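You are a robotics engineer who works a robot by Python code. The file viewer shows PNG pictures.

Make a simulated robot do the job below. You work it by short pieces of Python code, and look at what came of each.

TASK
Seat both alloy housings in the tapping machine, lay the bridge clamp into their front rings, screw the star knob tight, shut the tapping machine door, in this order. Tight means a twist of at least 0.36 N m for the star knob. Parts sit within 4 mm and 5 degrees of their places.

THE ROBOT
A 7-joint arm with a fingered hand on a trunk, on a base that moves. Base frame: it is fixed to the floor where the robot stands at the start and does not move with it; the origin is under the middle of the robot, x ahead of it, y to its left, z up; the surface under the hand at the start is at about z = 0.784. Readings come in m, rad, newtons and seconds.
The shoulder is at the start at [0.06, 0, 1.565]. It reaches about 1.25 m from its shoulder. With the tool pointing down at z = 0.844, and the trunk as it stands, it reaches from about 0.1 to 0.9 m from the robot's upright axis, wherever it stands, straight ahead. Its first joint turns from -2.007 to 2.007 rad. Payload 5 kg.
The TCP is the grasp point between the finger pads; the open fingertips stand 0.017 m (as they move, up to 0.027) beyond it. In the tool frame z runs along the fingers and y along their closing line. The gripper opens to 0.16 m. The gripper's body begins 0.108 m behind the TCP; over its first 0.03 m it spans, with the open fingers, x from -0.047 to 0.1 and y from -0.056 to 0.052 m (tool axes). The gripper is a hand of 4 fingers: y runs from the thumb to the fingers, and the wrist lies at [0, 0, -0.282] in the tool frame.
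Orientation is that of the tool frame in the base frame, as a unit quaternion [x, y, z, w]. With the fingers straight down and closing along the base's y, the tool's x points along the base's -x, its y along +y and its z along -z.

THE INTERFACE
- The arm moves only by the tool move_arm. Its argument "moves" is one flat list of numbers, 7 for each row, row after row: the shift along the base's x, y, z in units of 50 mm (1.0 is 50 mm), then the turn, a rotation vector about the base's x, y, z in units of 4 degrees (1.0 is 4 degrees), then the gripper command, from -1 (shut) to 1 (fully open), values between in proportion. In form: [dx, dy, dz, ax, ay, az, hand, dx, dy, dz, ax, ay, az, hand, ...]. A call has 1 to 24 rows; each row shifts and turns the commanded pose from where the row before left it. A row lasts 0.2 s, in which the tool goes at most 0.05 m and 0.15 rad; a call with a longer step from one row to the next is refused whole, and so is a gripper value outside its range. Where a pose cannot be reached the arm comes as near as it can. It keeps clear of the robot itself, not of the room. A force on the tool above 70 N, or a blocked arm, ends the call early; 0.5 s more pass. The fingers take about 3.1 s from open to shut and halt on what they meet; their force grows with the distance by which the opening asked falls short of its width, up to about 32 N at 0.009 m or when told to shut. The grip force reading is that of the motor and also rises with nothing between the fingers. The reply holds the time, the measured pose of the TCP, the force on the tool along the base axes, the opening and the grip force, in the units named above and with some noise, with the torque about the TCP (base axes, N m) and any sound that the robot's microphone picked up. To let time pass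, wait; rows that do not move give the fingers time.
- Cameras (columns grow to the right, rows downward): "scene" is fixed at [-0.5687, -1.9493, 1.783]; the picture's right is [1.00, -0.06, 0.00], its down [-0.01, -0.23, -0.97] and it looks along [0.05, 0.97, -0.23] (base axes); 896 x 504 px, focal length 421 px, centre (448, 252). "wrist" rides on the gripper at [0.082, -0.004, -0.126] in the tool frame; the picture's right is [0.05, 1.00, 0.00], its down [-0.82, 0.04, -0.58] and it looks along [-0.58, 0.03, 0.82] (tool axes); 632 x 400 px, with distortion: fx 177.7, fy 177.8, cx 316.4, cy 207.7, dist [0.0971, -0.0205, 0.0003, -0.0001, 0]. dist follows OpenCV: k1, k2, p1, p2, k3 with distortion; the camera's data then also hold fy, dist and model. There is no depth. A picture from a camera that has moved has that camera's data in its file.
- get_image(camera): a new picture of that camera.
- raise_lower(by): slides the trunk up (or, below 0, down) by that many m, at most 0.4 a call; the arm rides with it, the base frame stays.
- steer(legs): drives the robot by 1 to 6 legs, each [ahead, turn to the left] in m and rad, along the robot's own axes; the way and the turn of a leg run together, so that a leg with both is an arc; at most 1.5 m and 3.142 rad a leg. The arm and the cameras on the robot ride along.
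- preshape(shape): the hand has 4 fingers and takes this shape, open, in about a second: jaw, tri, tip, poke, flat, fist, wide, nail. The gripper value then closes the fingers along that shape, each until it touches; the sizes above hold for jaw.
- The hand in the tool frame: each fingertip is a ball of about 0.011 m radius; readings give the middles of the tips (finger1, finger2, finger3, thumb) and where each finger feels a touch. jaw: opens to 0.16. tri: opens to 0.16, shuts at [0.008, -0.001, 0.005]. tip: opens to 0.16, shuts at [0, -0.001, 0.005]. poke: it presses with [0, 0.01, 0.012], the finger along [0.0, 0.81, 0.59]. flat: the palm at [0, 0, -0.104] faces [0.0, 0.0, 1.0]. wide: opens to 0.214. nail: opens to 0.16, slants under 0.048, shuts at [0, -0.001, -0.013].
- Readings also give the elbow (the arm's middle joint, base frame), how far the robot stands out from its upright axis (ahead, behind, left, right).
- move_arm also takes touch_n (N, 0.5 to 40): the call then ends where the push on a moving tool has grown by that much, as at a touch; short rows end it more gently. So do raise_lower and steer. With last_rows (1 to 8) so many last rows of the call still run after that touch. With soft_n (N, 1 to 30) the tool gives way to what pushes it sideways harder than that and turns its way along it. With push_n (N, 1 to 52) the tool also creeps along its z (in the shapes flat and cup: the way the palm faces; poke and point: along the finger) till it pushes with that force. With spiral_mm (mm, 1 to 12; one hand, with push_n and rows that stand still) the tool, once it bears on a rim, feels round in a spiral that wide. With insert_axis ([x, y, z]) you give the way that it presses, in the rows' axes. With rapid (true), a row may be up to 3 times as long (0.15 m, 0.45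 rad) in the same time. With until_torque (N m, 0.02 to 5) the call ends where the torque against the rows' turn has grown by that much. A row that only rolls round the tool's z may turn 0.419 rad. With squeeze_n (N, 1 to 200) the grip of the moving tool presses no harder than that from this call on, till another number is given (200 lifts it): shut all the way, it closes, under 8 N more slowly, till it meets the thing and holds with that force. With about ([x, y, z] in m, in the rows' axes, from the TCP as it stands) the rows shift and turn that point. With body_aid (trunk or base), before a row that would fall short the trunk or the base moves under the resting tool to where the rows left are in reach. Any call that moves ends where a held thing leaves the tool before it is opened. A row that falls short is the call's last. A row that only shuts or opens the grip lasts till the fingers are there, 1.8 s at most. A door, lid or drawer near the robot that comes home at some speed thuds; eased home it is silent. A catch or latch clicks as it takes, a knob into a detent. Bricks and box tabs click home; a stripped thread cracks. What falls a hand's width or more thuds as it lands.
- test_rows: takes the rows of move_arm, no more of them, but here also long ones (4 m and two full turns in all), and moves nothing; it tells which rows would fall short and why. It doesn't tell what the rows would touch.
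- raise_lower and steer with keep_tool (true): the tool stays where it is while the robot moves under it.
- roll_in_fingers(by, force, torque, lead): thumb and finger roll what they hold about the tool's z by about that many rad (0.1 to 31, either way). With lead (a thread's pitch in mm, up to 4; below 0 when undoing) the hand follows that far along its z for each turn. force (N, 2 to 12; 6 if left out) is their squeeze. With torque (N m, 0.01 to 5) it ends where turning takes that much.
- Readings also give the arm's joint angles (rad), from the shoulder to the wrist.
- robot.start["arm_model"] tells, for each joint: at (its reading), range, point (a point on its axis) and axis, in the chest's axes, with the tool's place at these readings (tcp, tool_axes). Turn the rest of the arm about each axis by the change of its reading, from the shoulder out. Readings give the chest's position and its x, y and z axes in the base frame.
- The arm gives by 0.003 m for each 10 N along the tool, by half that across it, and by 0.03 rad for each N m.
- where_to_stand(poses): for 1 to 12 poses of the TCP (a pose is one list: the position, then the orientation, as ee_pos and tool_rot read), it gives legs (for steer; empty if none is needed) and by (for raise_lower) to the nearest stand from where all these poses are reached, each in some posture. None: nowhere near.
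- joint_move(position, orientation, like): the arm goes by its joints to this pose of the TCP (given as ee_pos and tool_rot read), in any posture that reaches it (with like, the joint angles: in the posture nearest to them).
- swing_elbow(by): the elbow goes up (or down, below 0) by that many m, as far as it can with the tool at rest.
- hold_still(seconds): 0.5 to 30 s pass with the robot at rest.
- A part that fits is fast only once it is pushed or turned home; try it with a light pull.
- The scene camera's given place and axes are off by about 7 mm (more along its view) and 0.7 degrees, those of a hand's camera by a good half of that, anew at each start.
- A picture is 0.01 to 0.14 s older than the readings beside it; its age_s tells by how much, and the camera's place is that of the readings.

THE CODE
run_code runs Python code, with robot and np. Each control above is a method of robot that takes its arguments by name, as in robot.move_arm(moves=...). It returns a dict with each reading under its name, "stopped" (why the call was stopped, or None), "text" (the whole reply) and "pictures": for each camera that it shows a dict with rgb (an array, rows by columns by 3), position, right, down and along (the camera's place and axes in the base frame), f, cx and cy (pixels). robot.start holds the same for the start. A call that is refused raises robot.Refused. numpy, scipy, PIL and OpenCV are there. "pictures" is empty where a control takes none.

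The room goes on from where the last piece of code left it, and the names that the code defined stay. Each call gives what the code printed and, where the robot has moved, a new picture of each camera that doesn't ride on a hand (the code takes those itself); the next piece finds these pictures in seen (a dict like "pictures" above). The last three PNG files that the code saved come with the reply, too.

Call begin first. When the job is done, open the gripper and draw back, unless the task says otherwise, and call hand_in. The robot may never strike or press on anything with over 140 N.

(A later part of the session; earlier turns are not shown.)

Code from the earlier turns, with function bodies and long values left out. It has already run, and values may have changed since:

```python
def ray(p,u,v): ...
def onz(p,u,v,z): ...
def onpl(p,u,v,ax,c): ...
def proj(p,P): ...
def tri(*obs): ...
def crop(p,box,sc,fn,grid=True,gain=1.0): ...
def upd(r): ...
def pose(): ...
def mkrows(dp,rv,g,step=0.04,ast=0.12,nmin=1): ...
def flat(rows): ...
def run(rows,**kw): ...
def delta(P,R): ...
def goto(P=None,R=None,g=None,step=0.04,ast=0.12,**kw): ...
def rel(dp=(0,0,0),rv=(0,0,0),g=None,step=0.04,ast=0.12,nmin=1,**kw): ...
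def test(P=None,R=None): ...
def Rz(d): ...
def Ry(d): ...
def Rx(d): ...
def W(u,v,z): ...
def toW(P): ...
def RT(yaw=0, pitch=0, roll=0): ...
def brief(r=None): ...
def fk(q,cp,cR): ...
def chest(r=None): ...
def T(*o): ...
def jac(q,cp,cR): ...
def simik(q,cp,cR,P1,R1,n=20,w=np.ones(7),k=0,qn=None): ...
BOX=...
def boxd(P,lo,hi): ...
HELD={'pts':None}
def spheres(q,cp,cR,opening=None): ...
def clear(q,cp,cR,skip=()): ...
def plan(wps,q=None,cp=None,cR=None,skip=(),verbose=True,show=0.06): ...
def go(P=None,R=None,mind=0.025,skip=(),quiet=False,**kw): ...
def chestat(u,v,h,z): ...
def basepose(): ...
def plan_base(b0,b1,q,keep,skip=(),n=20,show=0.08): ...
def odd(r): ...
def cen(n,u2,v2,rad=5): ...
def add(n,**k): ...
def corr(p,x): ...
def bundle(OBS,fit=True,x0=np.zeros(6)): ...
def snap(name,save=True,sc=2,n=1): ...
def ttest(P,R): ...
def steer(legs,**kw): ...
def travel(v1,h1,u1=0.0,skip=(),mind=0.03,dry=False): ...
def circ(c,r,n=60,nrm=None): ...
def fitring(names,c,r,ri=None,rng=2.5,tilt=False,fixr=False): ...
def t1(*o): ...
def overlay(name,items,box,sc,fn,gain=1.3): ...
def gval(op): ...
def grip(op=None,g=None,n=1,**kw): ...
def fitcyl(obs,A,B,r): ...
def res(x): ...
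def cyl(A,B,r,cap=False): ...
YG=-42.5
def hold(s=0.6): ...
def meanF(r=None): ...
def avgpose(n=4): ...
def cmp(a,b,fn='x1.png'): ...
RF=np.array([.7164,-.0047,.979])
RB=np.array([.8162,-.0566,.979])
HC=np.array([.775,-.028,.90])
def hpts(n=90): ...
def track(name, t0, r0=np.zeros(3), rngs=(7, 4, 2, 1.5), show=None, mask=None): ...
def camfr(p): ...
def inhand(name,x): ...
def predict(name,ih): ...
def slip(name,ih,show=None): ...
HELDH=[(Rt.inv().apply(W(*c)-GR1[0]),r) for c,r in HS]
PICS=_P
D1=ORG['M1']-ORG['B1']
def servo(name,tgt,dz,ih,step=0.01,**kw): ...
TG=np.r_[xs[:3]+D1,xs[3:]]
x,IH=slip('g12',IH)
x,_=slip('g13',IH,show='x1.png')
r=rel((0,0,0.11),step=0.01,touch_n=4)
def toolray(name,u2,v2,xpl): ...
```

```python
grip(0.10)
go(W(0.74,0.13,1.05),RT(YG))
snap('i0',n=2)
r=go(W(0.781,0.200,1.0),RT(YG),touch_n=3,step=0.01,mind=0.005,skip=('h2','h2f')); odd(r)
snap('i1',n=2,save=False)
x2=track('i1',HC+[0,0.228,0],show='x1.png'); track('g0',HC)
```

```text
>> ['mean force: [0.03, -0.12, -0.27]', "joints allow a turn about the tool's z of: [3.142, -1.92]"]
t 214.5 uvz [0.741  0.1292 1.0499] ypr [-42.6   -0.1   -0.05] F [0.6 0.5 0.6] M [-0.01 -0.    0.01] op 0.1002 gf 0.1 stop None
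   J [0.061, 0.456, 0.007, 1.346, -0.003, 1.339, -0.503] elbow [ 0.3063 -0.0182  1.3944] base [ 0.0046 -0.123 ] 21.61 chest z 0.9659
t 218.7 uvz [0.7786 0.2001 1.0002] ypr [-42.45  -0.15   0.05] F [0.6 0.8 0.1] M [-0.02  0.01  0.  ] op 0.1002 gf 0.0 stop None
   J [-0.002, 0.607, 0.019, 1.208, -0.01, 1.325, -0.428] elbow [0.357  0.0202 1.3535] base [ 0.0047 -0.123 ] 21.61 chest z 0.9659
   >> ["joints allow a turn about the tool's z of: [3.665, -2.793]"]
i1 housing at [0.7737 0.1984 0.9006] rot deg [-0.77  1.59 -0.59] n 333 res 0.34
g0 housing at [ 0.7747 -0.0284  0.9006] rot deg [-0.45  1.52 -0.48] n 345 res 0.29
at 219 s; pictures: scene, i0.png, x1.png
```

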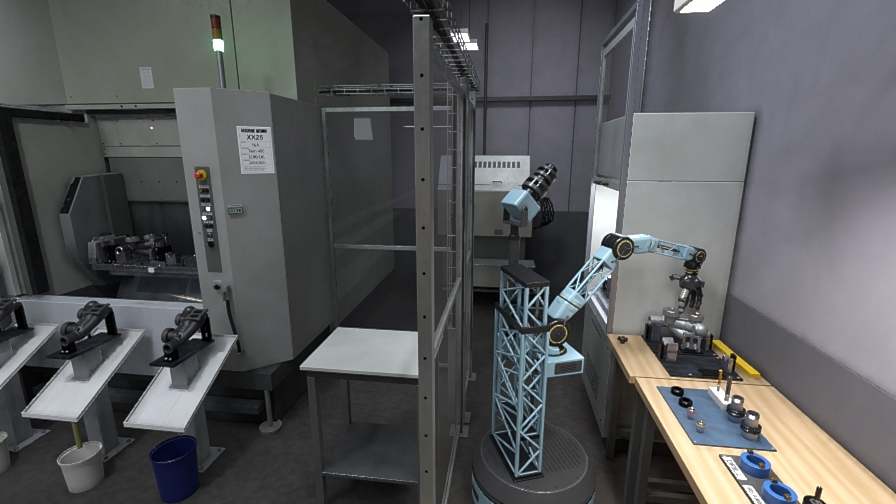

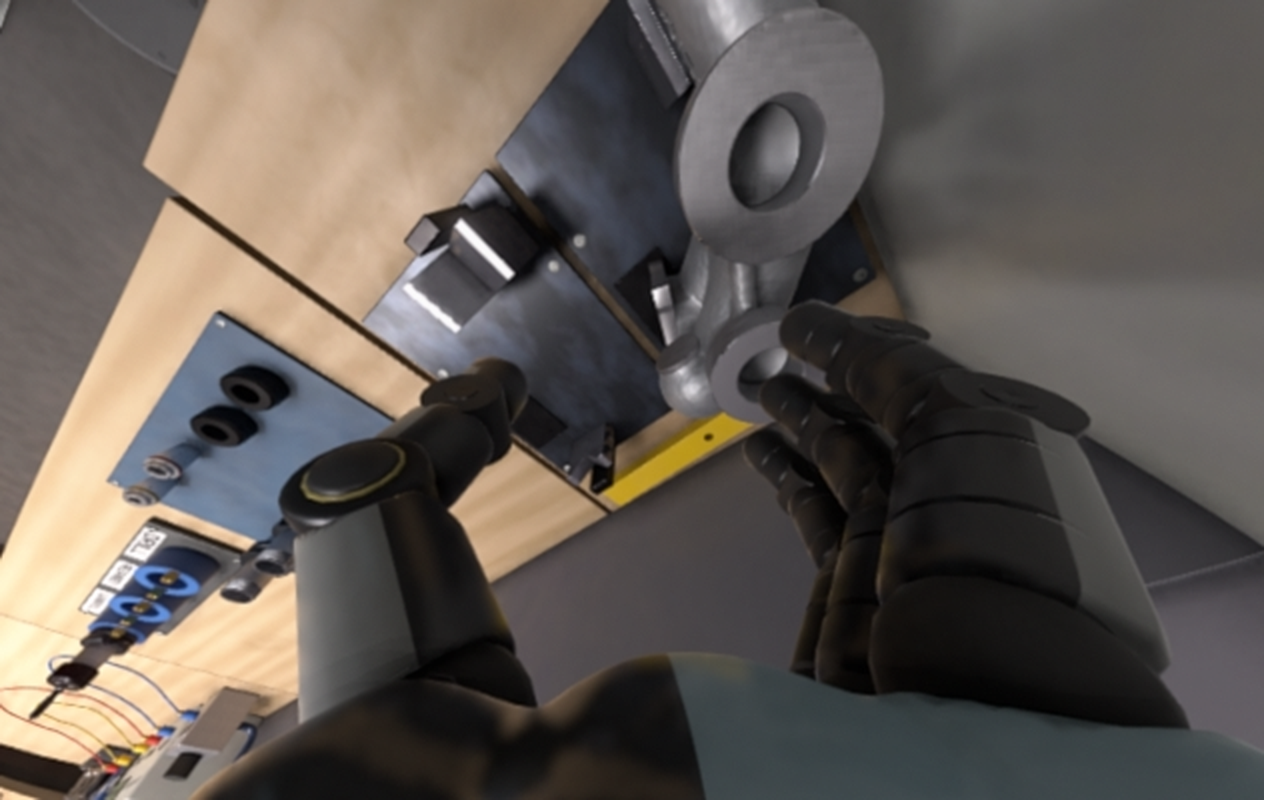

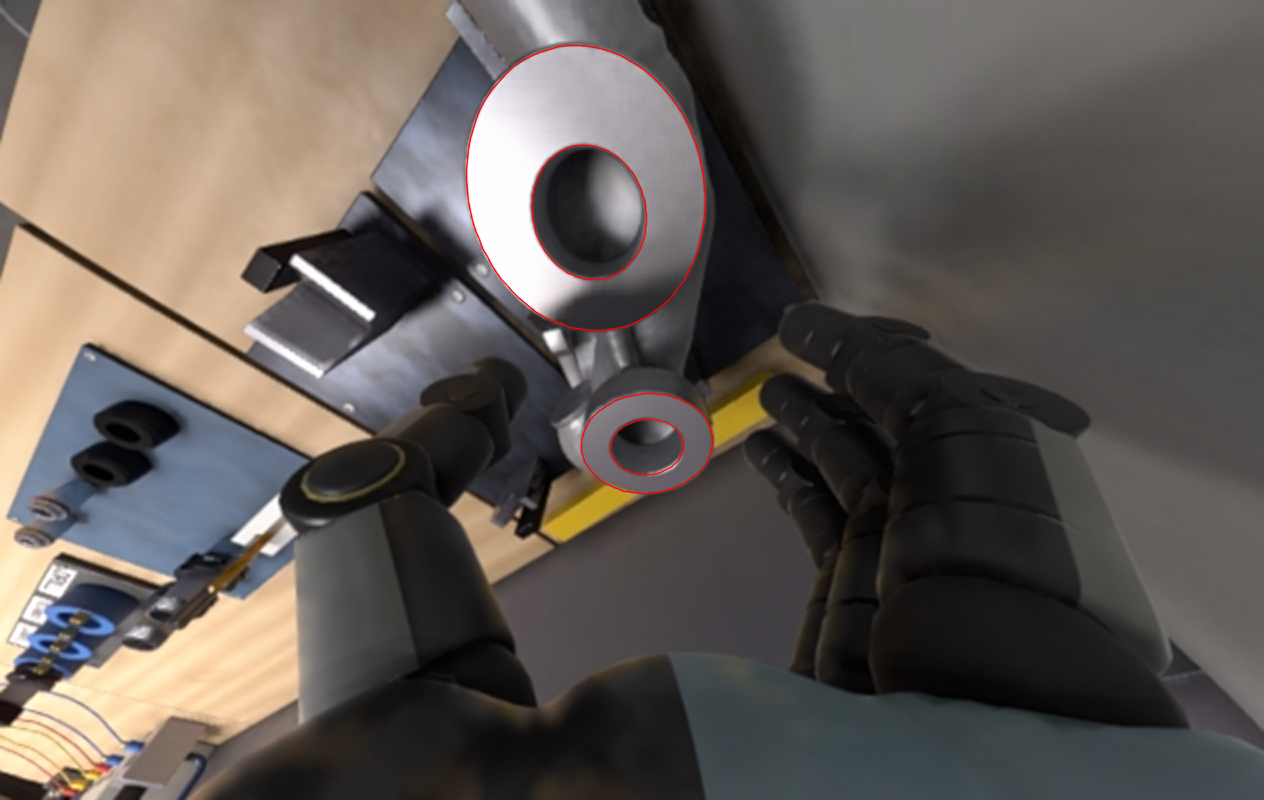

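```python
r=go(W(0.7795,0.202,0.899),RT(YG),touch_n=3,step=0.01,mind=0.005,skip=('h2','h2f')); odd(r)
if not r['stopped']:
    grip(0.06,n=2); grip(0.05,n=2); r=grip(g=-1,n=3); brief()
    snap('i2',n=2,save=False); xs2=track('i2',HC+[0,0.227,0],show='x1.png'); IH0=inhand('i2',xs2)
    GR2=avgpose(2); snap('i2b',save=False); xs2b=track('i2b',xs2[:3],xs2[3:])
    r=rel((0,0,0.012),step=0.002); r=hold(0.6); print(meanF(),toW(r['moment']))
    snap('i3',save=False); x,IH=slip('i3',IH0)
```

```text
t 223.2 uvz [0.7812 0.2015 0.8986] ypr [-42.7    0.31  -0.36] F [0.2 0.2 0.9] M [0.01 0.01 0.01] op 0.1002 gf 0.0 stop None
   J [-0.007, 0.668, 0.017, 1.328, -0.021, 1.147, -0.419] elbow [0.3745 0.0322 1.3312] base [ 0.0047 -0.123 ] 21.61 chest z 0.9659
   >> ["joints allow a turn about the tool's z of: [3.665, -2.967]"]
   >> ['mean force: [-0.11, 0.16, -0.24]', "joints allow a turn about the tool's z of: [3.665, -2.967]"]
   >> ['mean force: [-0.38, -0.16, -0.14]', 'touch: [[0.0308, 0.028, 0.006], [0.0005, 0.0268, 0.0072], [-0.0294, 0.0248, 0.0053], [0.002, -0.0293, 0.0041]]', "joints allow a turn about the tool's z of: [3.665, -2.967]"]
   >> ['mean force: [-0.52, -0.77, 0.14]', 'touch: [[0.0305, 0.0286, 0.0063], [-0.0008, 0.0269, 0.0063], [-0.0296, 0.0243, 0.0061], [0.0019, -0.0281, 0.0044]]', "joints allow a turn about the tool's z of: [3.665, -2.967]"]
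t 227.3 uvz [0.7812 0.2012 0.8981] ypr [-42.7    0.41  -0.05] F [-0.4 -2.   0.7] M [ 0.   -0.07 -0.01] op 0.0499 gf 32.1 stop None
   J [-0.007, 0.667, 0.017, 1.332, -0.021, 1.143, -0.421] elbow [0.3758 0.034  1.3325] base [ 0.0047 -0.123 ] 21.61 chest z 0.9659
i2 housing at [0.7754 0.2005 0.8999] rot deg [ 0.27  0.63 -0.61] n 181 res 0.27
i2b housing at [0.7753 0.2005 0.8999] rot deg [ 0.29  0.63 -0.6 ] n 182 res 0.24
[  0.1059   0.0314 -14.4   ] [ 0.0176 -0.1902  0.04  ]
i3 housing at [0.7744 0.2018 0.9113] rot deg [ 0.33  0.15 -0.56] n 189 res 0.24
   slip mm [-0.   0.1 -0.8] deg [-0.05 -0.62 -0.  ]
at 231 s; pictures: scene, x1.png
```

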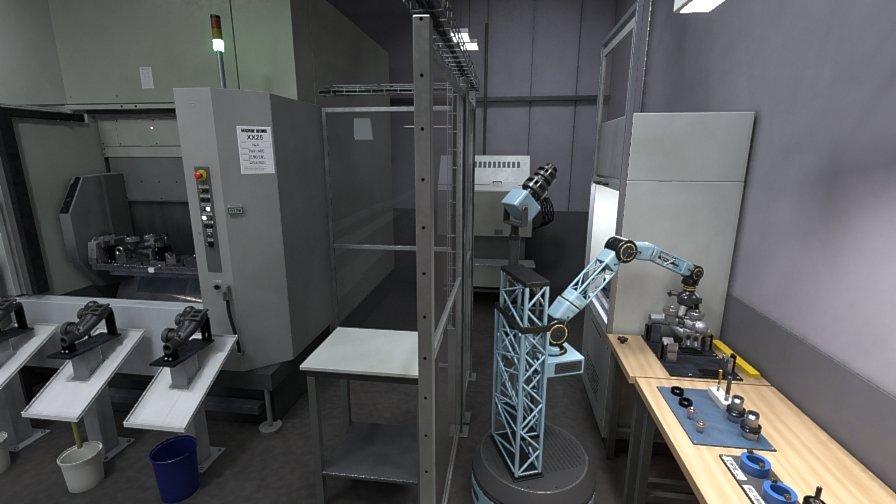

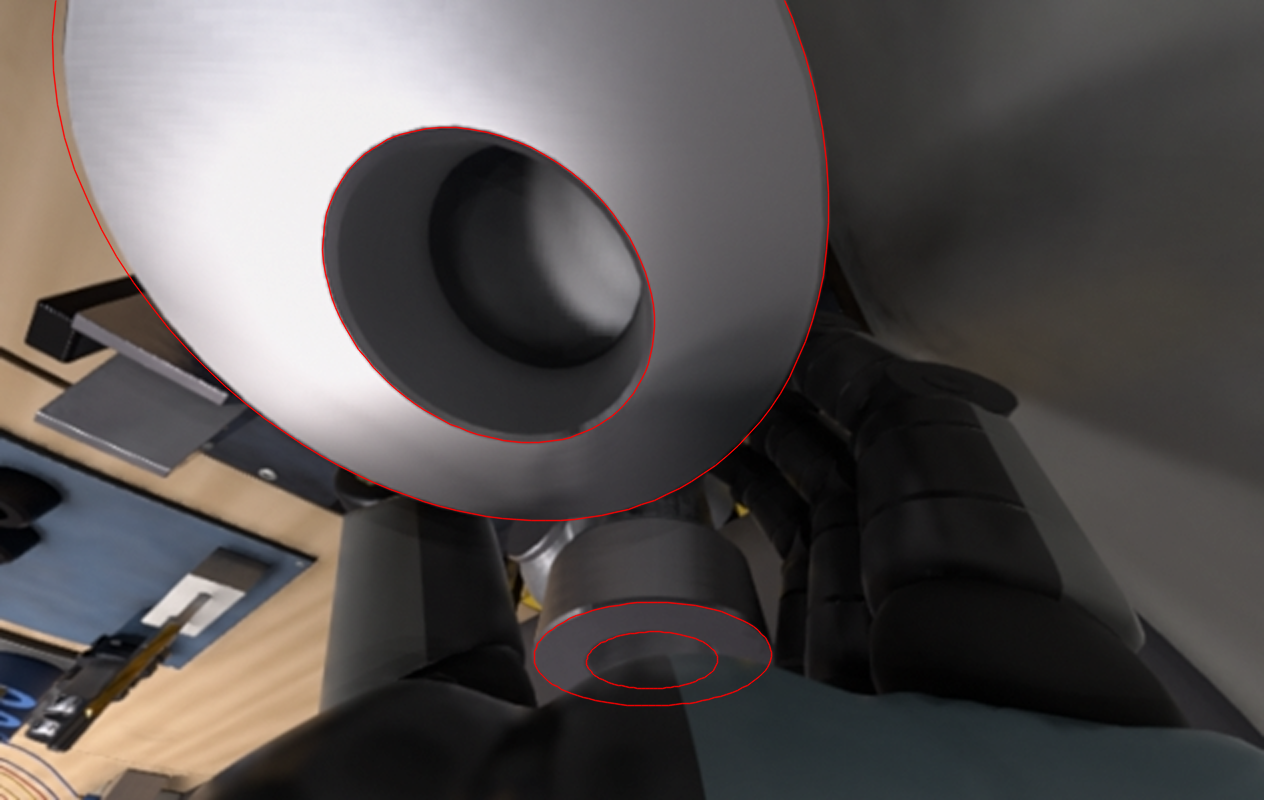

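```python
del BOX['h2'],BOX['h2f']
BOX['nestsB']=([0.595,-0.02,0.79],[0.68,0.29,0.91]); BOX['nestsB2']=([0.87,-0.09,0.79],[0.91,0.21,0.88]); BOX['knob']=([0.43,0.17,0.78],[0.51,0.25,0.83])
HELD['pts']=HELDH
r=rel((0,0,0.04),step=0.008); r=rel(W(0,-0.02,0.05),step=0.012); 
go(W(0.76,0.10,1.05),RT(YG),step=0.015,mind=0.01)
b=basepose()
for rad,z,yaw in [(0.46,1.08,YG),(0.44,1.04,YG),(0.44,1.04,-70),(0.43,1.02,-80)]:
    P=W(b[0]+rad*np.cos(np.radians(b[2])),b[1]+rad*np.sin(np.radians(b[2])),z)
    w,q=plan([(P,RT(yaw))]); plan_base(b,(b[0],b[1],90,b[3]),q,False)
```

```text
t 236.1 uvz [0.7609 0.1016 1.0504] ypr [-42.6    0.16  -0.31] F [ -0.8  -0.1 -14.4] M [ 0.04 -0.19 -0.01] op 0.0487 gf 32.1 stop None
   J [0.106, 0.478, 0.007, 1.309, -0.009, 1.354, -0.548] elbow [ 0.3215 -0.0271  1.3905] base [ 0.0047 -0.123 ] 21.61 chest z 0.9658
 plan [0.432 0.046 1.08 ] q [ 0.06 -0.19  0.04  2.08  0.01  1.25 -0.47] elb [ 0.01 -0.11  1.46] err 0.000 lim 0.12 {('held', 'nestsB'): 0.043}
 base [ 0.   -0.12 90.    0.97] tcp [0.007 0.337 1.08 ] q [ 0.06 -0.19  0.04  2.08  0.01  1.25 -0.47] elb [-0.   -0.12  1.46] {('held', 'mR'): 0.028, ('fing', 'mR'): 0.054, ('wrist', 'mR'): 0.076}
 plan [0.414 0.039 1.04 ] q [ 0.06 -0.21  0.04  2.18  0.01  1.17 -0.47] elb [ 0.   -0.12  1.46] err 0.000 lim 0.10 {('held', 'nestsB'): 0.033}
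 base [ 0.   -0.12 90.    0.97] tcp [0.007 0.317 1.04 ] q [ 0.06 -0.21  0.04  2.18  0.01  1.17 -0.47] elb [-0.   -0.12  1.46] {('held', 'mR'): 0.048, ('fing', 'mR'): 0.074}
 plan [0.414 0.039 1.04 ] q [ 0.03 -0.21  0.02  2.18  0.    1.17  0.02] elb [ 0.   -0.12  1.46] err 0.000 lim 0.10 {('held', 'nestsB'): 0.034}
 base [ 0.   -0.12 90.    0.97] tcp [0.007 0.317 1.04 ] q [ 0.03 -0.21  0.02  2.18  0.    1.17  0.02] elb [ 0.   -0.12  1.46] {('fing', 'mR'): 0.079}
 plan [0.404 0.035 1.02 ] q [ 0.02 -0.22  0.01  2.23  0.    1.12  0.19] elb [-0.   -0.12  1.46] err 0.000 lim 0.10 {('held', 'nestsB'): 0.027}
 base [ 0.   -0.12 90.    0.97] tcp [0.007 0.307 1.02 ] q [ 0.02 -0.22  0.01  2.23  0.    1.12  0.19] elb [ 0.   -0.13  1.46] {}
at 236 s; pictures: scene
```

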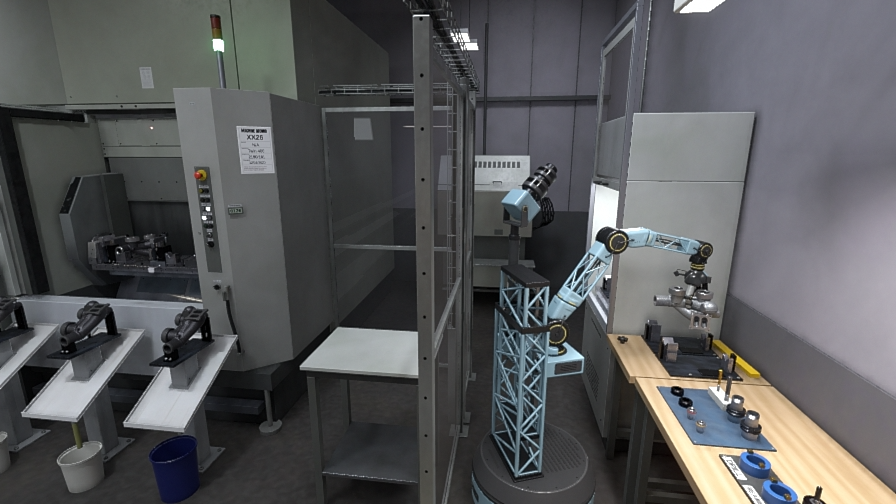

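```python
b=basepose(); rad=0.452
go(W(b[0]+rad*np.cos(np.radians(b[2])),b[1]+rad*np.sin(np.radians(b[2])),1.06),RT(-62),step=0.025)
travel(0.52,42)
snap('i4',save=False); x,IH=slip('i4',IH)
plan([(W(0.40,0.87,1.095),RT(YG)),(W(0.48,0.915,1.095),RT(YG)),(W(0.698,0.915,1.095),RT(YG)),(W(0.698,0.877,1.06),RT(YG)),(W(0.698,0.877,0.96),RT(YG))],show=0.07)
```

```text
t 239.3 uvz [0.4243 0.0424 1.0617] ypr [-62.03   0.18   0.14] F [  0.4   0.2 -14.7] M [-0.03 -0.13 -0.02] op 0.0487 gf 31.8 stop None
   J [0.044, -0.202, 0.026, 2.129, 0.003, 1.213, -0.133] elbow [ 0.0046 -0.1178  1.4622] base [ 0.0047 -0.123 ] 21.61 chest z 0.9659
 base [ 0.   -0.12 90.42  0.97] tcp [0.007 0.327 1.062] q [ 0.04 -0.2   0.03  2.13  0.    1.21 -0.13] elb [ 0.   -0.12  1.46] {('held', 'mR'): 0.059, ('fing', 'mR'): 0.067}
 base [ 0.    0.52 90.42  0.97] tcp [0.003 0.969 1.062] q [ 0.04 -0.2   0.03  2.13  0.    1.21 -0.13] elb [-0.    0.52  1.46] {}
 base [ 0.    0.52 42.    0.97] tcp [0.338 0.816 1.062] q [ 0.04 -0.2   0.03  2.13  0.    1.21 -0.13] elb [-0.    0.52  1.46] {}
   >> ['touch: [[0.0307, 0.0271, 0.0062], [-0.0001, 0.0269, 0.0055], [-0.0286, 0.0251, 0.0057], [0.0024, -0.0279, 0.0033]]']
   >> ['touch: [[0.0309, 0.0279, 0.0057], [0.0001, 0.0277, 0.0063], [-0.0286, 0.025, 0.006], [0.0024, -0.0277, 0.0036]]']
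   >> ['touch: [[0.0316, 0.0294, 0.0063], [0.0005, 0.0277, 0.0059], [-0.0292, 0.0248, 0.0069], [0.0031, -0.028, 0.0044]]']
t 249.7 uvz [0.3448 0.8239 1.0629] ypr [-42.29  -0.31   0.1 ] F [ -0.9   0.7 -14.7] M [ 0.05 -0.17 -0.02] op 0.0488 gf 32.4 stop None
   J [0.044, -0.201, 0.023, 2.126, 0.012, 1.213, -0.14] elbow [0.0034 0.5352 1.4642] base [0.0029 0.53  ] 41.09 chest z 0.9657
i4 housing at [0.3401 0.8259 1.0634] rot deg [ 2.12 -1.27  0.35] n 175 res 0.26
   slip mm [ 0.7  1.9 -1.7] deg [ 1.1  -2.34  0.36]
 plan [0.4   0.87  1.095] q [ 0.04 -0.07  0.03  1.93  0.    1.28 -0.12] elb [0.05 0.58 1.47] err 0.000 lim 0.15 {}
 plan [0.48  0.915 1.095] q [ 0.06  0.11  0.01  1.73 -0.    1.3  -0.15] elb [0.12 0.63 1.46] err 0.000 lim 0.29 {('held', 'V2'): 0.059}
 plan [0.698 0.915 1.095] q [ 0.2   0.49 -0.05  1.2   0.02  1.46 -0.36] elb [0.29 0.7  1.39] err 0.000 lim 0.46 {('wrist', 'spindle'): 0.042, ('held', 'V2'): 0.042, ('held', 'spindle'): 0.045, ('held', 'stud'): 0.046}
 plan [0.698 0.877 1.06 ] q [ 0.24  0.46 -0.06  1.32  0.03  1.36 -0.41] elb [0.28 0.69 1.39] err 0.000 lim 0.57 {('wrist', 'spindle'): 0.042, ('held', 'stud'): 0.045, ('hand', 'spindle'): 0.047, ('fore', 'spindle'): 0.052}
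 plan [0.698 0.877 0.96 ] q [ 0.24  0.5  -0.06  1.47  0.03  1.17 -0.41] elb [0.3  0.7  1.38] err 0.000 lim 0.70 {('held', 'V2'): -0.04, ('held', 'mbase'): 0.004, ('wrist', 'spindle'): 0.045, ('held', 'stud'): 0.045}
at 250 s; pictures: scene
```

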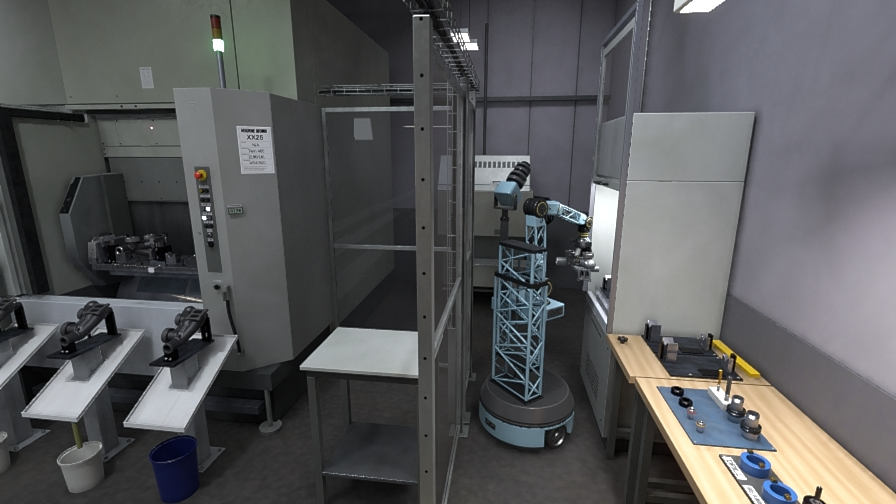

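```python
go(W(0.40,0.87,1.095),RT(YG),step=0.02,quiet=True)
go(W(0.48,0.91,1.095),RT(YG),step=0.02,quiet=True)
go(W(0.695,0.91,1.095),RT(YG),step=0.02,quiet=True)
go(W(0.697,0.878,1.07),RT(YG),step=0.01)
TG=np.r_[0.6913,0.8765,0.9598,xs2[3:]]
IH=servo('i5',TG,0.06,IH)
IH=servo('i6',TG,0.03,IH,touch_n=4)
snap('i7',save=False); x,IH=slip('i7',IH,show='x1.png'); print('err',np.round((x[:3]-TG[:3])*1000,1),np.degrees(x[3:]-TG[3:]))
```

```text
t 256.3 uvz [0.6975 0.8785 1.0678] ypr [-42.03  -0.21   0.15] F [ -0.9  -0.6 -14.3] M [ 0.04 -0.18 -0.04] op 0.0487 gf 32.6 stop None
   J [0.239, 0.449, -0.059, 1.314, 0.03, 1.377, -0.412] elbow [0.2754 0.6857 1.3956] base [0.003  0.5301] 41.09 chest z 0.9657
i5 housing at [0.69   0.8779 1.069 ] rot deg [ 1.1  -1.24 -0.18] n 211 res 0.22
   slip mm [-0.2  0.9 -1.9] deg [ 0.21 -2.18 -0.17]
   corr mm [  1.3  -1.5 -49.5] deg [-0.82  1.87 -0.42]
t 257.7 uvz [0.6981 0.8767 1.0197] ypr [-42.46  -0.96  -1.65] F [  0.8  -0.1 -14.1] M [ 0.08 -0.17 -0.03] op 0.0487 gf 31.6 stop None
   J [0.241, 0.487, -0.059, 1.365, 0.031, 1.323, -0.41] elbow [0.2911 0.6901 1.3892] base [0.0029 0.53  ] 41.09 chest z 0.9654
i6 housing at [0.6918 0.8772 1.02  ] rot deg [ 0.19  0.48 -0.51] n 210 res 0.21
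   slip mm [-0.4  0.7 -2. ] deg [ 0.04 -2.16 -0.21]
   corr mm [ -0.5  -0.7 -30.2] deg [ 0.08  0.15 -0.1 ]
t 259.3 uvz [0.6989 0.8763 0.99  ] ypr [-42.46  -0.96  -1.65] F [  0.6   0.6 -14.3] M [ 0.04 -0.2  -0.01] op 0.0487 gf 32.4 stop None
   J [0.243, 0.499, -0.059, 1.41, 0.033, 1.264, -0.412] elbow [0.295  0.6973 1.384 ] base [0.0029 0.53  ] 41.09 chest z 0.9654
i7 housing at [0.6906 0.8764 0.9891] rot deg [ 0.24  0.44 -0.43] n 208 res 0.24
   slip mm [-0.4  0.9 -2.1] deg [ 0.16 -2.27 -0.18]
err [-0.7 -0.1 29.3] [-0.0293 -0.1856  0.1788]
at 259 s; pictures: scene, x1.png
```

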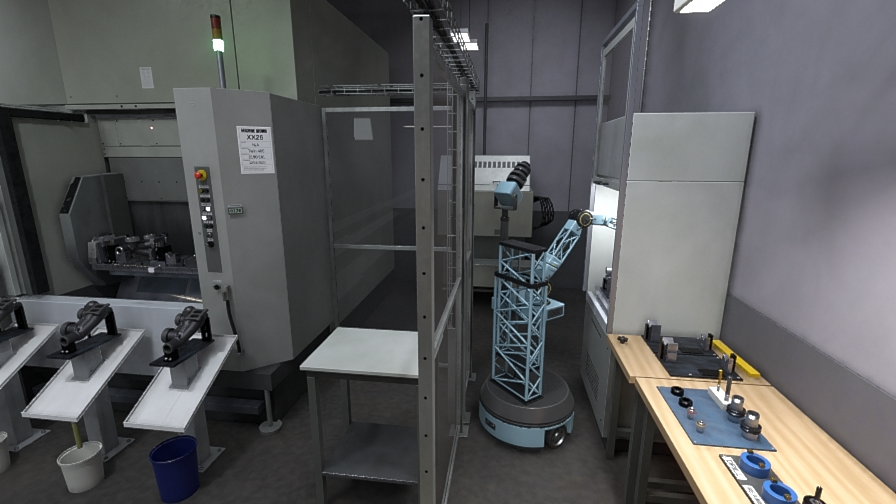

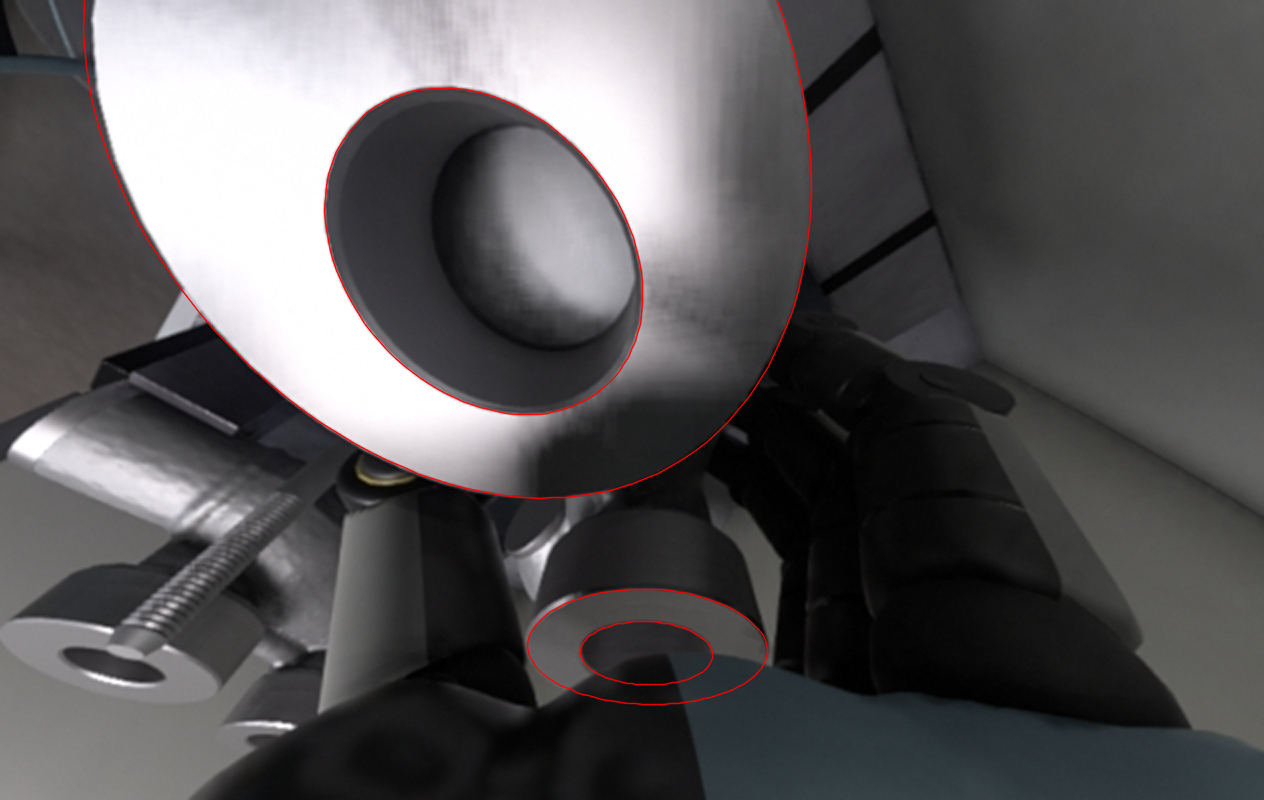

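```python
r=rel((0,0,-0.035),step=0.002,touch_n=5); brief()
snap('i8',save=False); x,IH=slip('i8',IH); e=(x[:3]-TG[:3])*1000; print('err',np.round(e,1))
if e[2]<4:
    for i in range(9):
        r=hold(0.5); F=meanF(); print(toW(r['ee_pos']),F,toW(r['moment']))
        if F[2]>-2: break
        r=rel(W(*np.clip(F[:2]*0.00012,-.0006,.0006),-0.001))
    snap('i9',save=False); x,IH=slip('i9',IH); print('err',np.round((x[:3]-TG[:3])*1000,1),np.degrees(x[3:]-TG[3:]))
```

```text
STOPPED: stopped in row 18: the force on the tool changed by as much as was asked; the commanded pose now lies on the row's line, as far along as the tool got
t 263.4 uvz [0.6976 0.8765 0.9604] ypr [-42.46  -0.96  -1.65] F [  0.4   1.5 -12.9] M [ 0.13 -0.18 -0.01] op 0.0487 gf 31.9 stop stopped in row 18: the force on the tool changed by as much as was asked; the commanded pose now lies on the row's line, as far along as the tool got
   J [0.244, 0.515, -0.056, 1.45, 0.037, 1.208, -0.414] elbow [0.3015 0.6972 1.3794] base [0.003  0.5301] 41.09 chest z 0.9653
i8 housing at [0.6919 0.8769 0.9597] rot deg [ 0.37  0.74 -0.6 ] n 196 res 0.22
   slip mm [-0.5  0.6 -2.1] deg [ 0.14 -1.94 -0.29]
err [ 0.6  0.4 -0.1]
[0.6976 0.8765 0.9604] [  0.0945   1.9768 -13.31  ] [ 0.102 -0.153  0.01 ]
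[0.698  0.8767 0.9602] [ -0.4507   1.8985 -12.07  ] [ 0.1137 -0.1098  0.03  ]
[0.6978 0.8767 0.9601] [ 1.2474  0.7999 -9.05  ] [ 0.0882 -0.1353  0.02  ]
[0.6979 0.8768 0.96  ] [-0.3923 -0.4863 -5.74  ] [ 0.0804 -0.1471  0.03  ]
[0.6978 0.8767 0.9592] [ 1.8748 -0.5024 -2.86  ] [ 0.102 -0.153  0.05 ]
[0.6979 0.8769 0.9591] [ 0.2665 -1.0277 -0.35  ] [ 0.1098 -0.1412  0.04  ]
i9 housing at [0.6921 0.8769 0.9593] rot deg [ 0.25  0.89 -0.45] n 194 res 0.21
   slip mm [-0.5  0.7 -1.7] deg [ 0.17 -1.85 -0.22]
err [ 0.8  0.4 -0.5] [-0.0192  0.2579  0.1525]
at 269 s; pictures: scene
```

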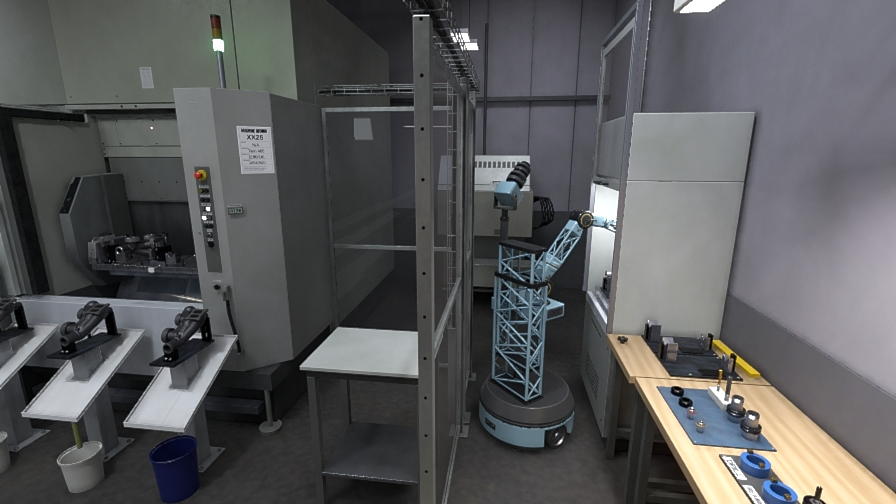

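```python
grip(0.06,n=2); grip(0.1,n=2); HELD['pts']=None
snap('i10',save=False); x,_=slip('i10',IH); print('err',np.round((x[:3]-TG[:3])*1000,1),np.degrees(x[3:]-TG[3:]))
r=rel((0,0,0.115),step=0.01,touch_n=4); brief()
BOX['mh2']=([0.53,0.765,0.85],[0.82,0.965,1.04])
go(W(0.67,0.87,1.125),RT(-20),quiet=True)
go(W(0.66,0.87,1.12),RT(0)); snap('j1',n=2)
grip(0.16)
go(W(0.66,0.75,1.125),RT(0)); snap('j2',n=2)
go(W(0.66,0.75,1.125),RT(0,-14),quiet=True); snap('j3',n=2,save=False)
go(W(0.66,0.63,1.12),RT(0),quiet=True); snap('j4',n=2,save=False)
m1f=fitring(['h1','h2','j2','j3','j4'],RF+D1,0.042,0.02); m2f=fitring(['j1','j2','j3'],RF+D1+[0,.299,0],0.042,0.02)
```

```text
>> ['mean force: [0.3, -0.07, -1.59]', "joints allow a turn about the tool's z of: [4.014, -1.571]"]
   >> ['mean force: [0.02, 0.15, 0.31]', "joints allow a turn about the tool's z of: [4.014, -1.571]"]
i10 housing at [0.6905 0.8761 0.9608] rot deg [ 0.33  0.9  -0.66] n 199 res 0.24
   slip mm [-0.7  0.3 -1.8] deg [ 0.2  -1.86 -0.36]
err [-0.8 -0.4  1. ] [ 0.0574  0.269  -0.0536]
t 277.9 uvz [0.6973 0.8757 1.0707] ypr [-42.46  -1.02  -1.54] F [ 0.  -0.1  0.8] M [-0.   -0.04  0.04] op 0.0977 gf 0.1 stop None
   J [0.244, 0.471, -0.058, 1.278, 0.031, 1.426, -0.408] elbow [0.2895 0.6883 1.3913] base [0.0029 0.53  ] 41.09 chest z 0.9661
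 plan [0.67  0.87  1.125] q [ 0.28  0.38  0.01  1.29 -0.    1.46 -0.77] elb [0.25 0.67 1.41] err 0.000 lim 0.54 {('fing', 'mh2'): 0.02, ('thumb', 'mh2'): 0.025, ('wrist', 'spindle'): 0.043, ('hand', 'spindle'): 0.048}
Traceback (most recent call last):
  File "code59", line 6, in <module>
    go(W(0.67,0.87,1.125),RT(-20),quiet=True)
    ~~^^^^^^^^^^^^^^^^^^^^^^^^^^^^^^^^^^^^^^^
  File "code14", line 49, in go
    plan([(P,R)],skip=skip); raise Exception('too close %.3f'%w)
                             ^^^^^^^^^^^^^^^^^^^^^^^^^^^^^^^^^^^
Exception: too close 0.020
at 278 s; pictures: scene
```

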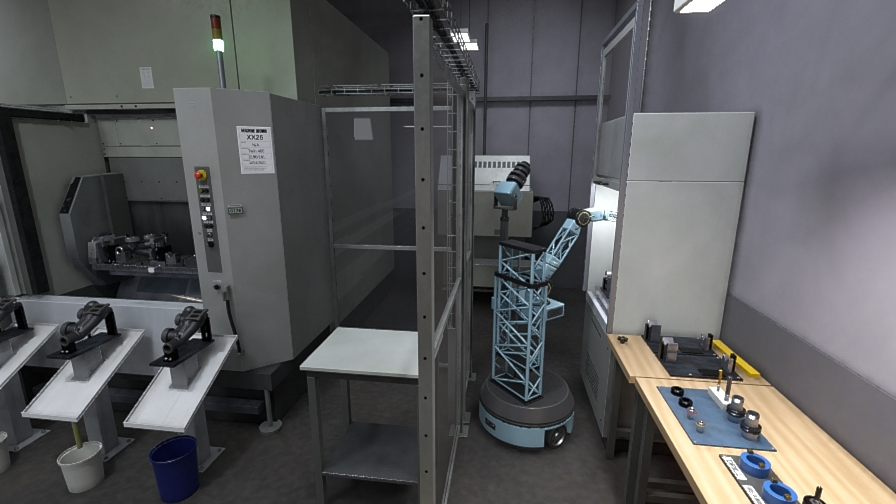

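```python
rel(W(-0.01,0,0.04))
go(W(0.66,0.87,1.12),RT(0)); snap('j1',n=2)
grip(0.16)
go(W(0.66,0.75,1.125),RT(0)); snap('j2',n=2)
go(W(0.66,0.75,1.125),RT(0,-14),quiet=True); snap('j3',n=2,save=False)
m1f=fitring(['h1','h2','j2','j3'],RF+D1,0.042,0.02); m2f=fitring(['j1','j2','j3'],RF+D1+[0,.299,0],0.042,0.02)
```

```text
t 280.6 uvz [0.6599 0.869  1.1215] ypr [-0.18  0.13 -0.1 ] F [ 0.4 -0.5  0. ] M [-0.01  0.02  0.02] op 0.0977 gf 0.1 stop None
   J [0.314, 0.361, 0.07, 1.335, -0.028, 1.442, -1.089] elbow [0.2467 0.6577 1.4185] base [0.003  0.5301] 41.09 chest z 0.9661
   >> ['mean force: [0.09, 0.09, 0.09]', "joints allow a turn about the tool's z of: [4.363, -1.396]"]
t 283.2 uvz [0.6605 0.7517 1.1234] ypr [ 0.16 -0.35  0.08] F [ 0.9  0.4 -0.8] M [-0.05 -0.08  0.02] op 0.1597 gf 0.1 stop None
   J [0.452, 0.272, 0.024, 1.454, -0.003, 1.417, -1.281] elbow [0.2214 0.6176 1.4384] base [0.003  0.5301] 41.09 chest z 0.9661
ring [0.6348 0.5991 1.0374] r [0.0424 0.0206] tilt [-0. -0.] n 386 med res 0.35
ring [0.6341 0.9007 1.0359] r [0.0426 0.0208] tilt [0. 0.] n 279 med res 0.31
at 284 s; pictures: scene, j1.png, j2.png
```

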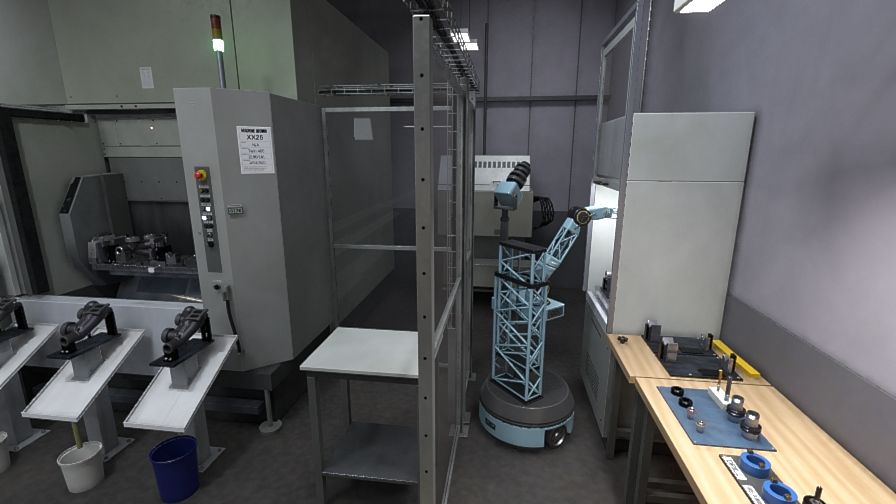

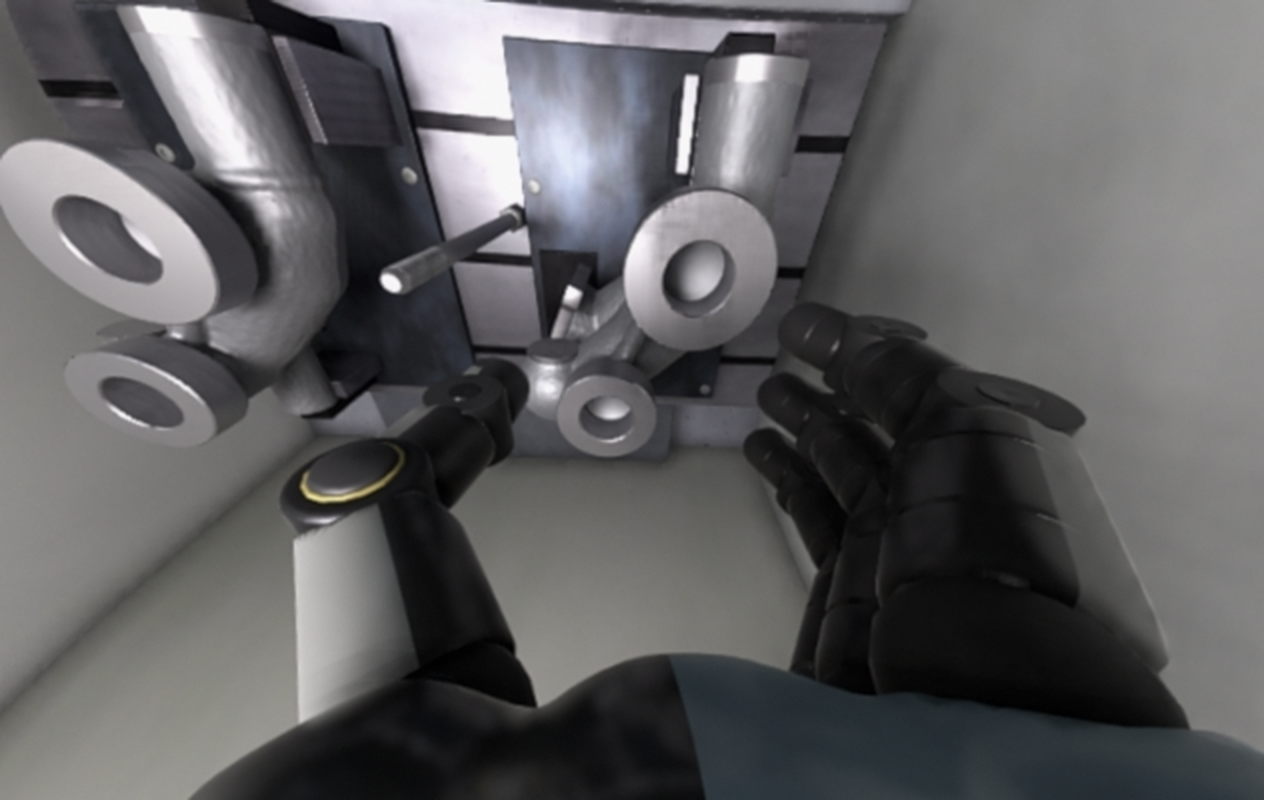

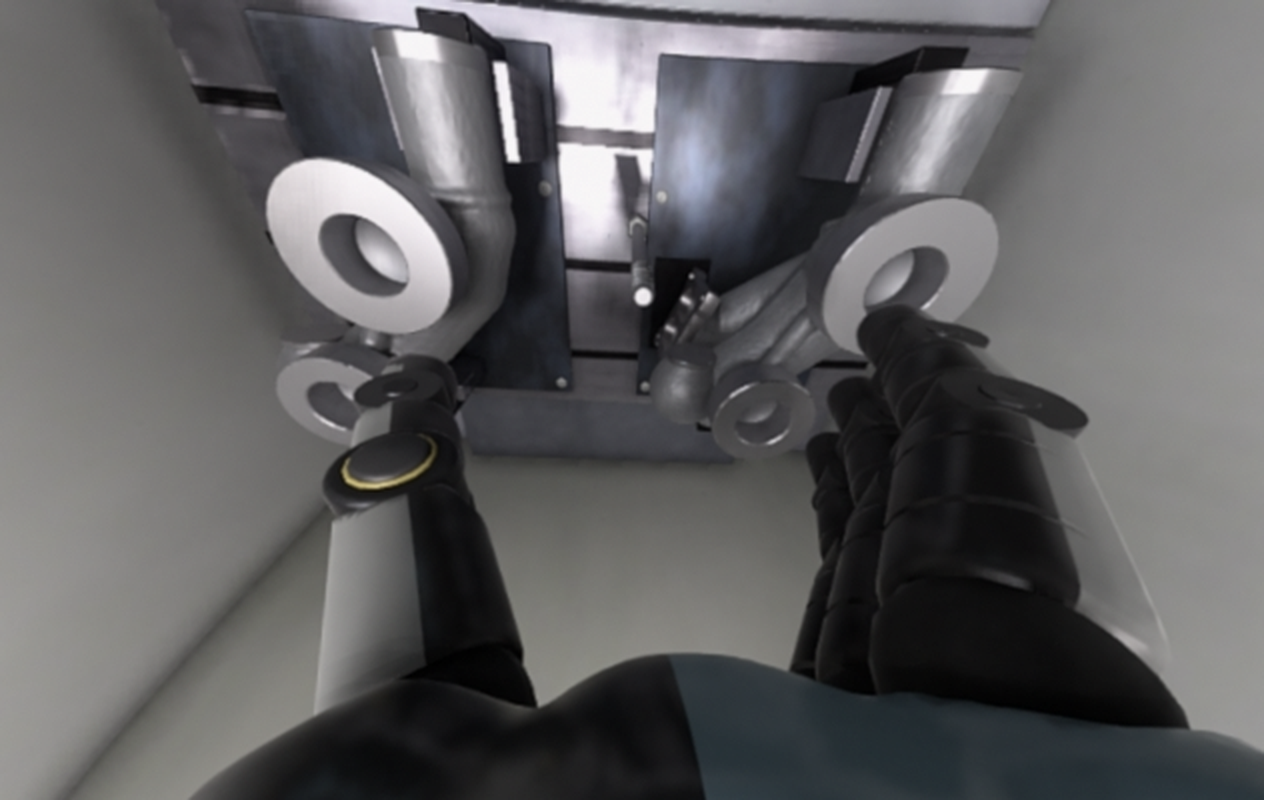

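```python
go(W(0.36,0.83,1.11),RT(5))
travel(0.0,4)
BOX['wall']=([1.012,-3,0],[2,3,3])
go(W(0.70,0.06,1.05),RT(0,0),quiet=True)
go(W(0.88,0.06,0.97),RT(0,5)); snap('k1',n=3)
go(W(0.88,-0.06,0.97),RT(0,5),quiet=True); snap('k2',n=3);
```

```text
t 286.2 uvz [0.3597 0.832  1.1091] ypr [ 4.99 -0.23 -0.01] F [-0.2  0.3  1. ] M [-0.06  0.01  0.05] op 0.1597 gf 0.1 stop None
   J [0.22, -0.19, 0.168, 2.009, 0.033, 1.323, -0.998] elbow [0.0004 0.5504 1.4654] base [0.003  0.5301] 41.09 chest z 0.966
 base [ 0.    0.53 89.68  0.97] tcp [0.014 0.996 1.11 ] q [ 0.22 -0.19  0.17  2.01  0.03  1.32 -1.  ] elb [-0.02  0.54  1.46] {}
 base [ 0.    0.   89.68  0.97] tcp [0.011 0.466 1.11 ] q [ 0.22 -0.19  0.17  2.01  0.03  1.32 -1.  ] elb [-0.02  0.01  1.46] {}
 base [0.   0.   4.   0.97] tcp [0.465 0.024 1.11 ] q [ 0.22 -0.19  0.17  2.01  0.03  1.32 -1.  ] elb [0.01 0.02 1.46] {('fing', 'mR'): -0.014, ('wrist', 'mR'): -0.008, ('hand', 'mR'): -0.003, ('fore', 'mR'): 0.002}
Traceback (most recent call last):
  File "code61", line 3, in <module>
    travel(0.0,4)
    ~~~~~~^^^^^^^
  File "code29", line 11, in travel
    if w<mind: raise Exception('too close')
               ^^^^^^^^^^^^^^^^^^^^^^^^^^^^
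Exception: too close
at 286 s; pictures: scene
```

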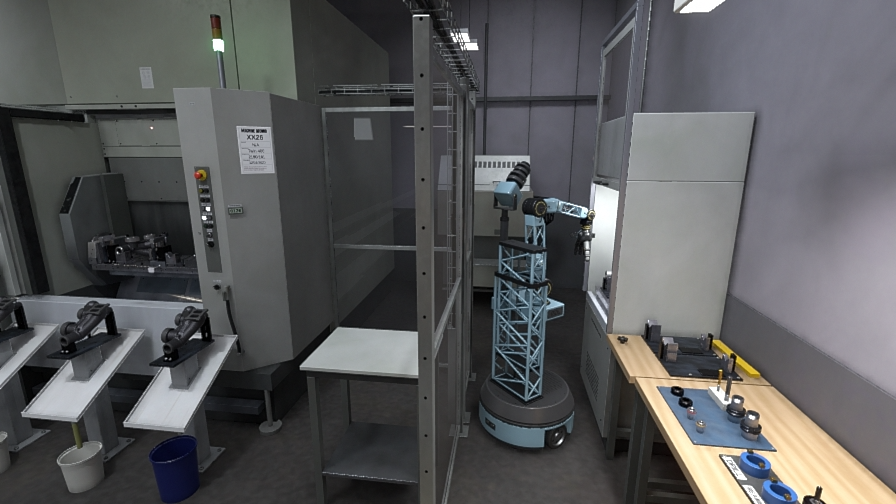

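```python
travel(-0.15,14)
BOX['wall']=([1.012,-3,0],[2,3,3])
go(W(0.70,0.04,1.05),RT(0,0),quiet=True)
steer([[0.06,0]],keep_tool=True); brief()
go(W(0.88,0.06,0.97),RT(0,5)); snap('k1',n=3)
go(W(0.88,-0.06,0.97),RT(0,5),quiet=True); snap('k2',n=3);
```

```text
base [ 0.    0.53 89.75  0.97] tcp [0.014 0.996 1.11 ] q [ 0.22 -0.19  0.17  2.01  0.03  1.32 -1.  ] elb [-0.02  0.54  1.46] {}
 base [ 0.   -0.15 89.75  0.97] tcp [0.011 0.316 1.11 ] q [ 0.22 -0.19  0.17  2.01  0.03  1.32 -1.  ] elb [-0.02 -0.14  1.46] {}
 base [ 0.   -0.15 14.    0.97] tcp [ 0.454 -0.046  1.11 ] q [ 0.22 -0.19  0.17  2.01  0.03  1.32 -1.  ] elb [ 0.01 -0.13  1.46] {('fing', 'mR'): 0.06}
t 296.3 uvz [ 0.457  -0.0466  1.1076] ypr [-22.31  -0.51   0.09] F [0.9 0.1 0.2] M [-0.06 -0.   -0.03] op 0.1597 gf 0.0 stop None
   J [0.22, -0.187, 0.166, 2.007, 0.037, 1.325, -1.002] elbow [ 0.0084 -0.1308  1.4646] base [ 0.0012 -0.1499] 14.28 chest z 0.9666
t 300.1 uvz [0.7015 0.0397 1.052 ] ypr [-0.18  0.14 -0.22] F [ 0.5  0.5 -0.6] M [-0.02 -0.    0.  ] op 0.1597 gf 0.0 stop None
   J [0.155, 0.23, 0.222, 1.676, -0.058, 1.241, -1.246] elbow [ 0.2707 -0.0999  1.4449] base [ 0.0621 -0.1359] 13.88 chest z 0.9658
t 301.7 uvz [0.88   0.0611 0.9705] ypr [-0.19  4.61  0.  ] F [ 1.5 -0.3  0.9] M [-0.01 -0.02 -0.04] op 0.1597 gf 0.0 stop None
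   J [0.124, 0.588, 0.192, 1.319, -0.141, 1.166, -1.239] elbow [ 0.4277 -0.0751  1.3589] base [ 0.0619 -0.1359] 13.88 chest z 0.9659
at 303 s; pictures: scene, k1.png, k2.png
```

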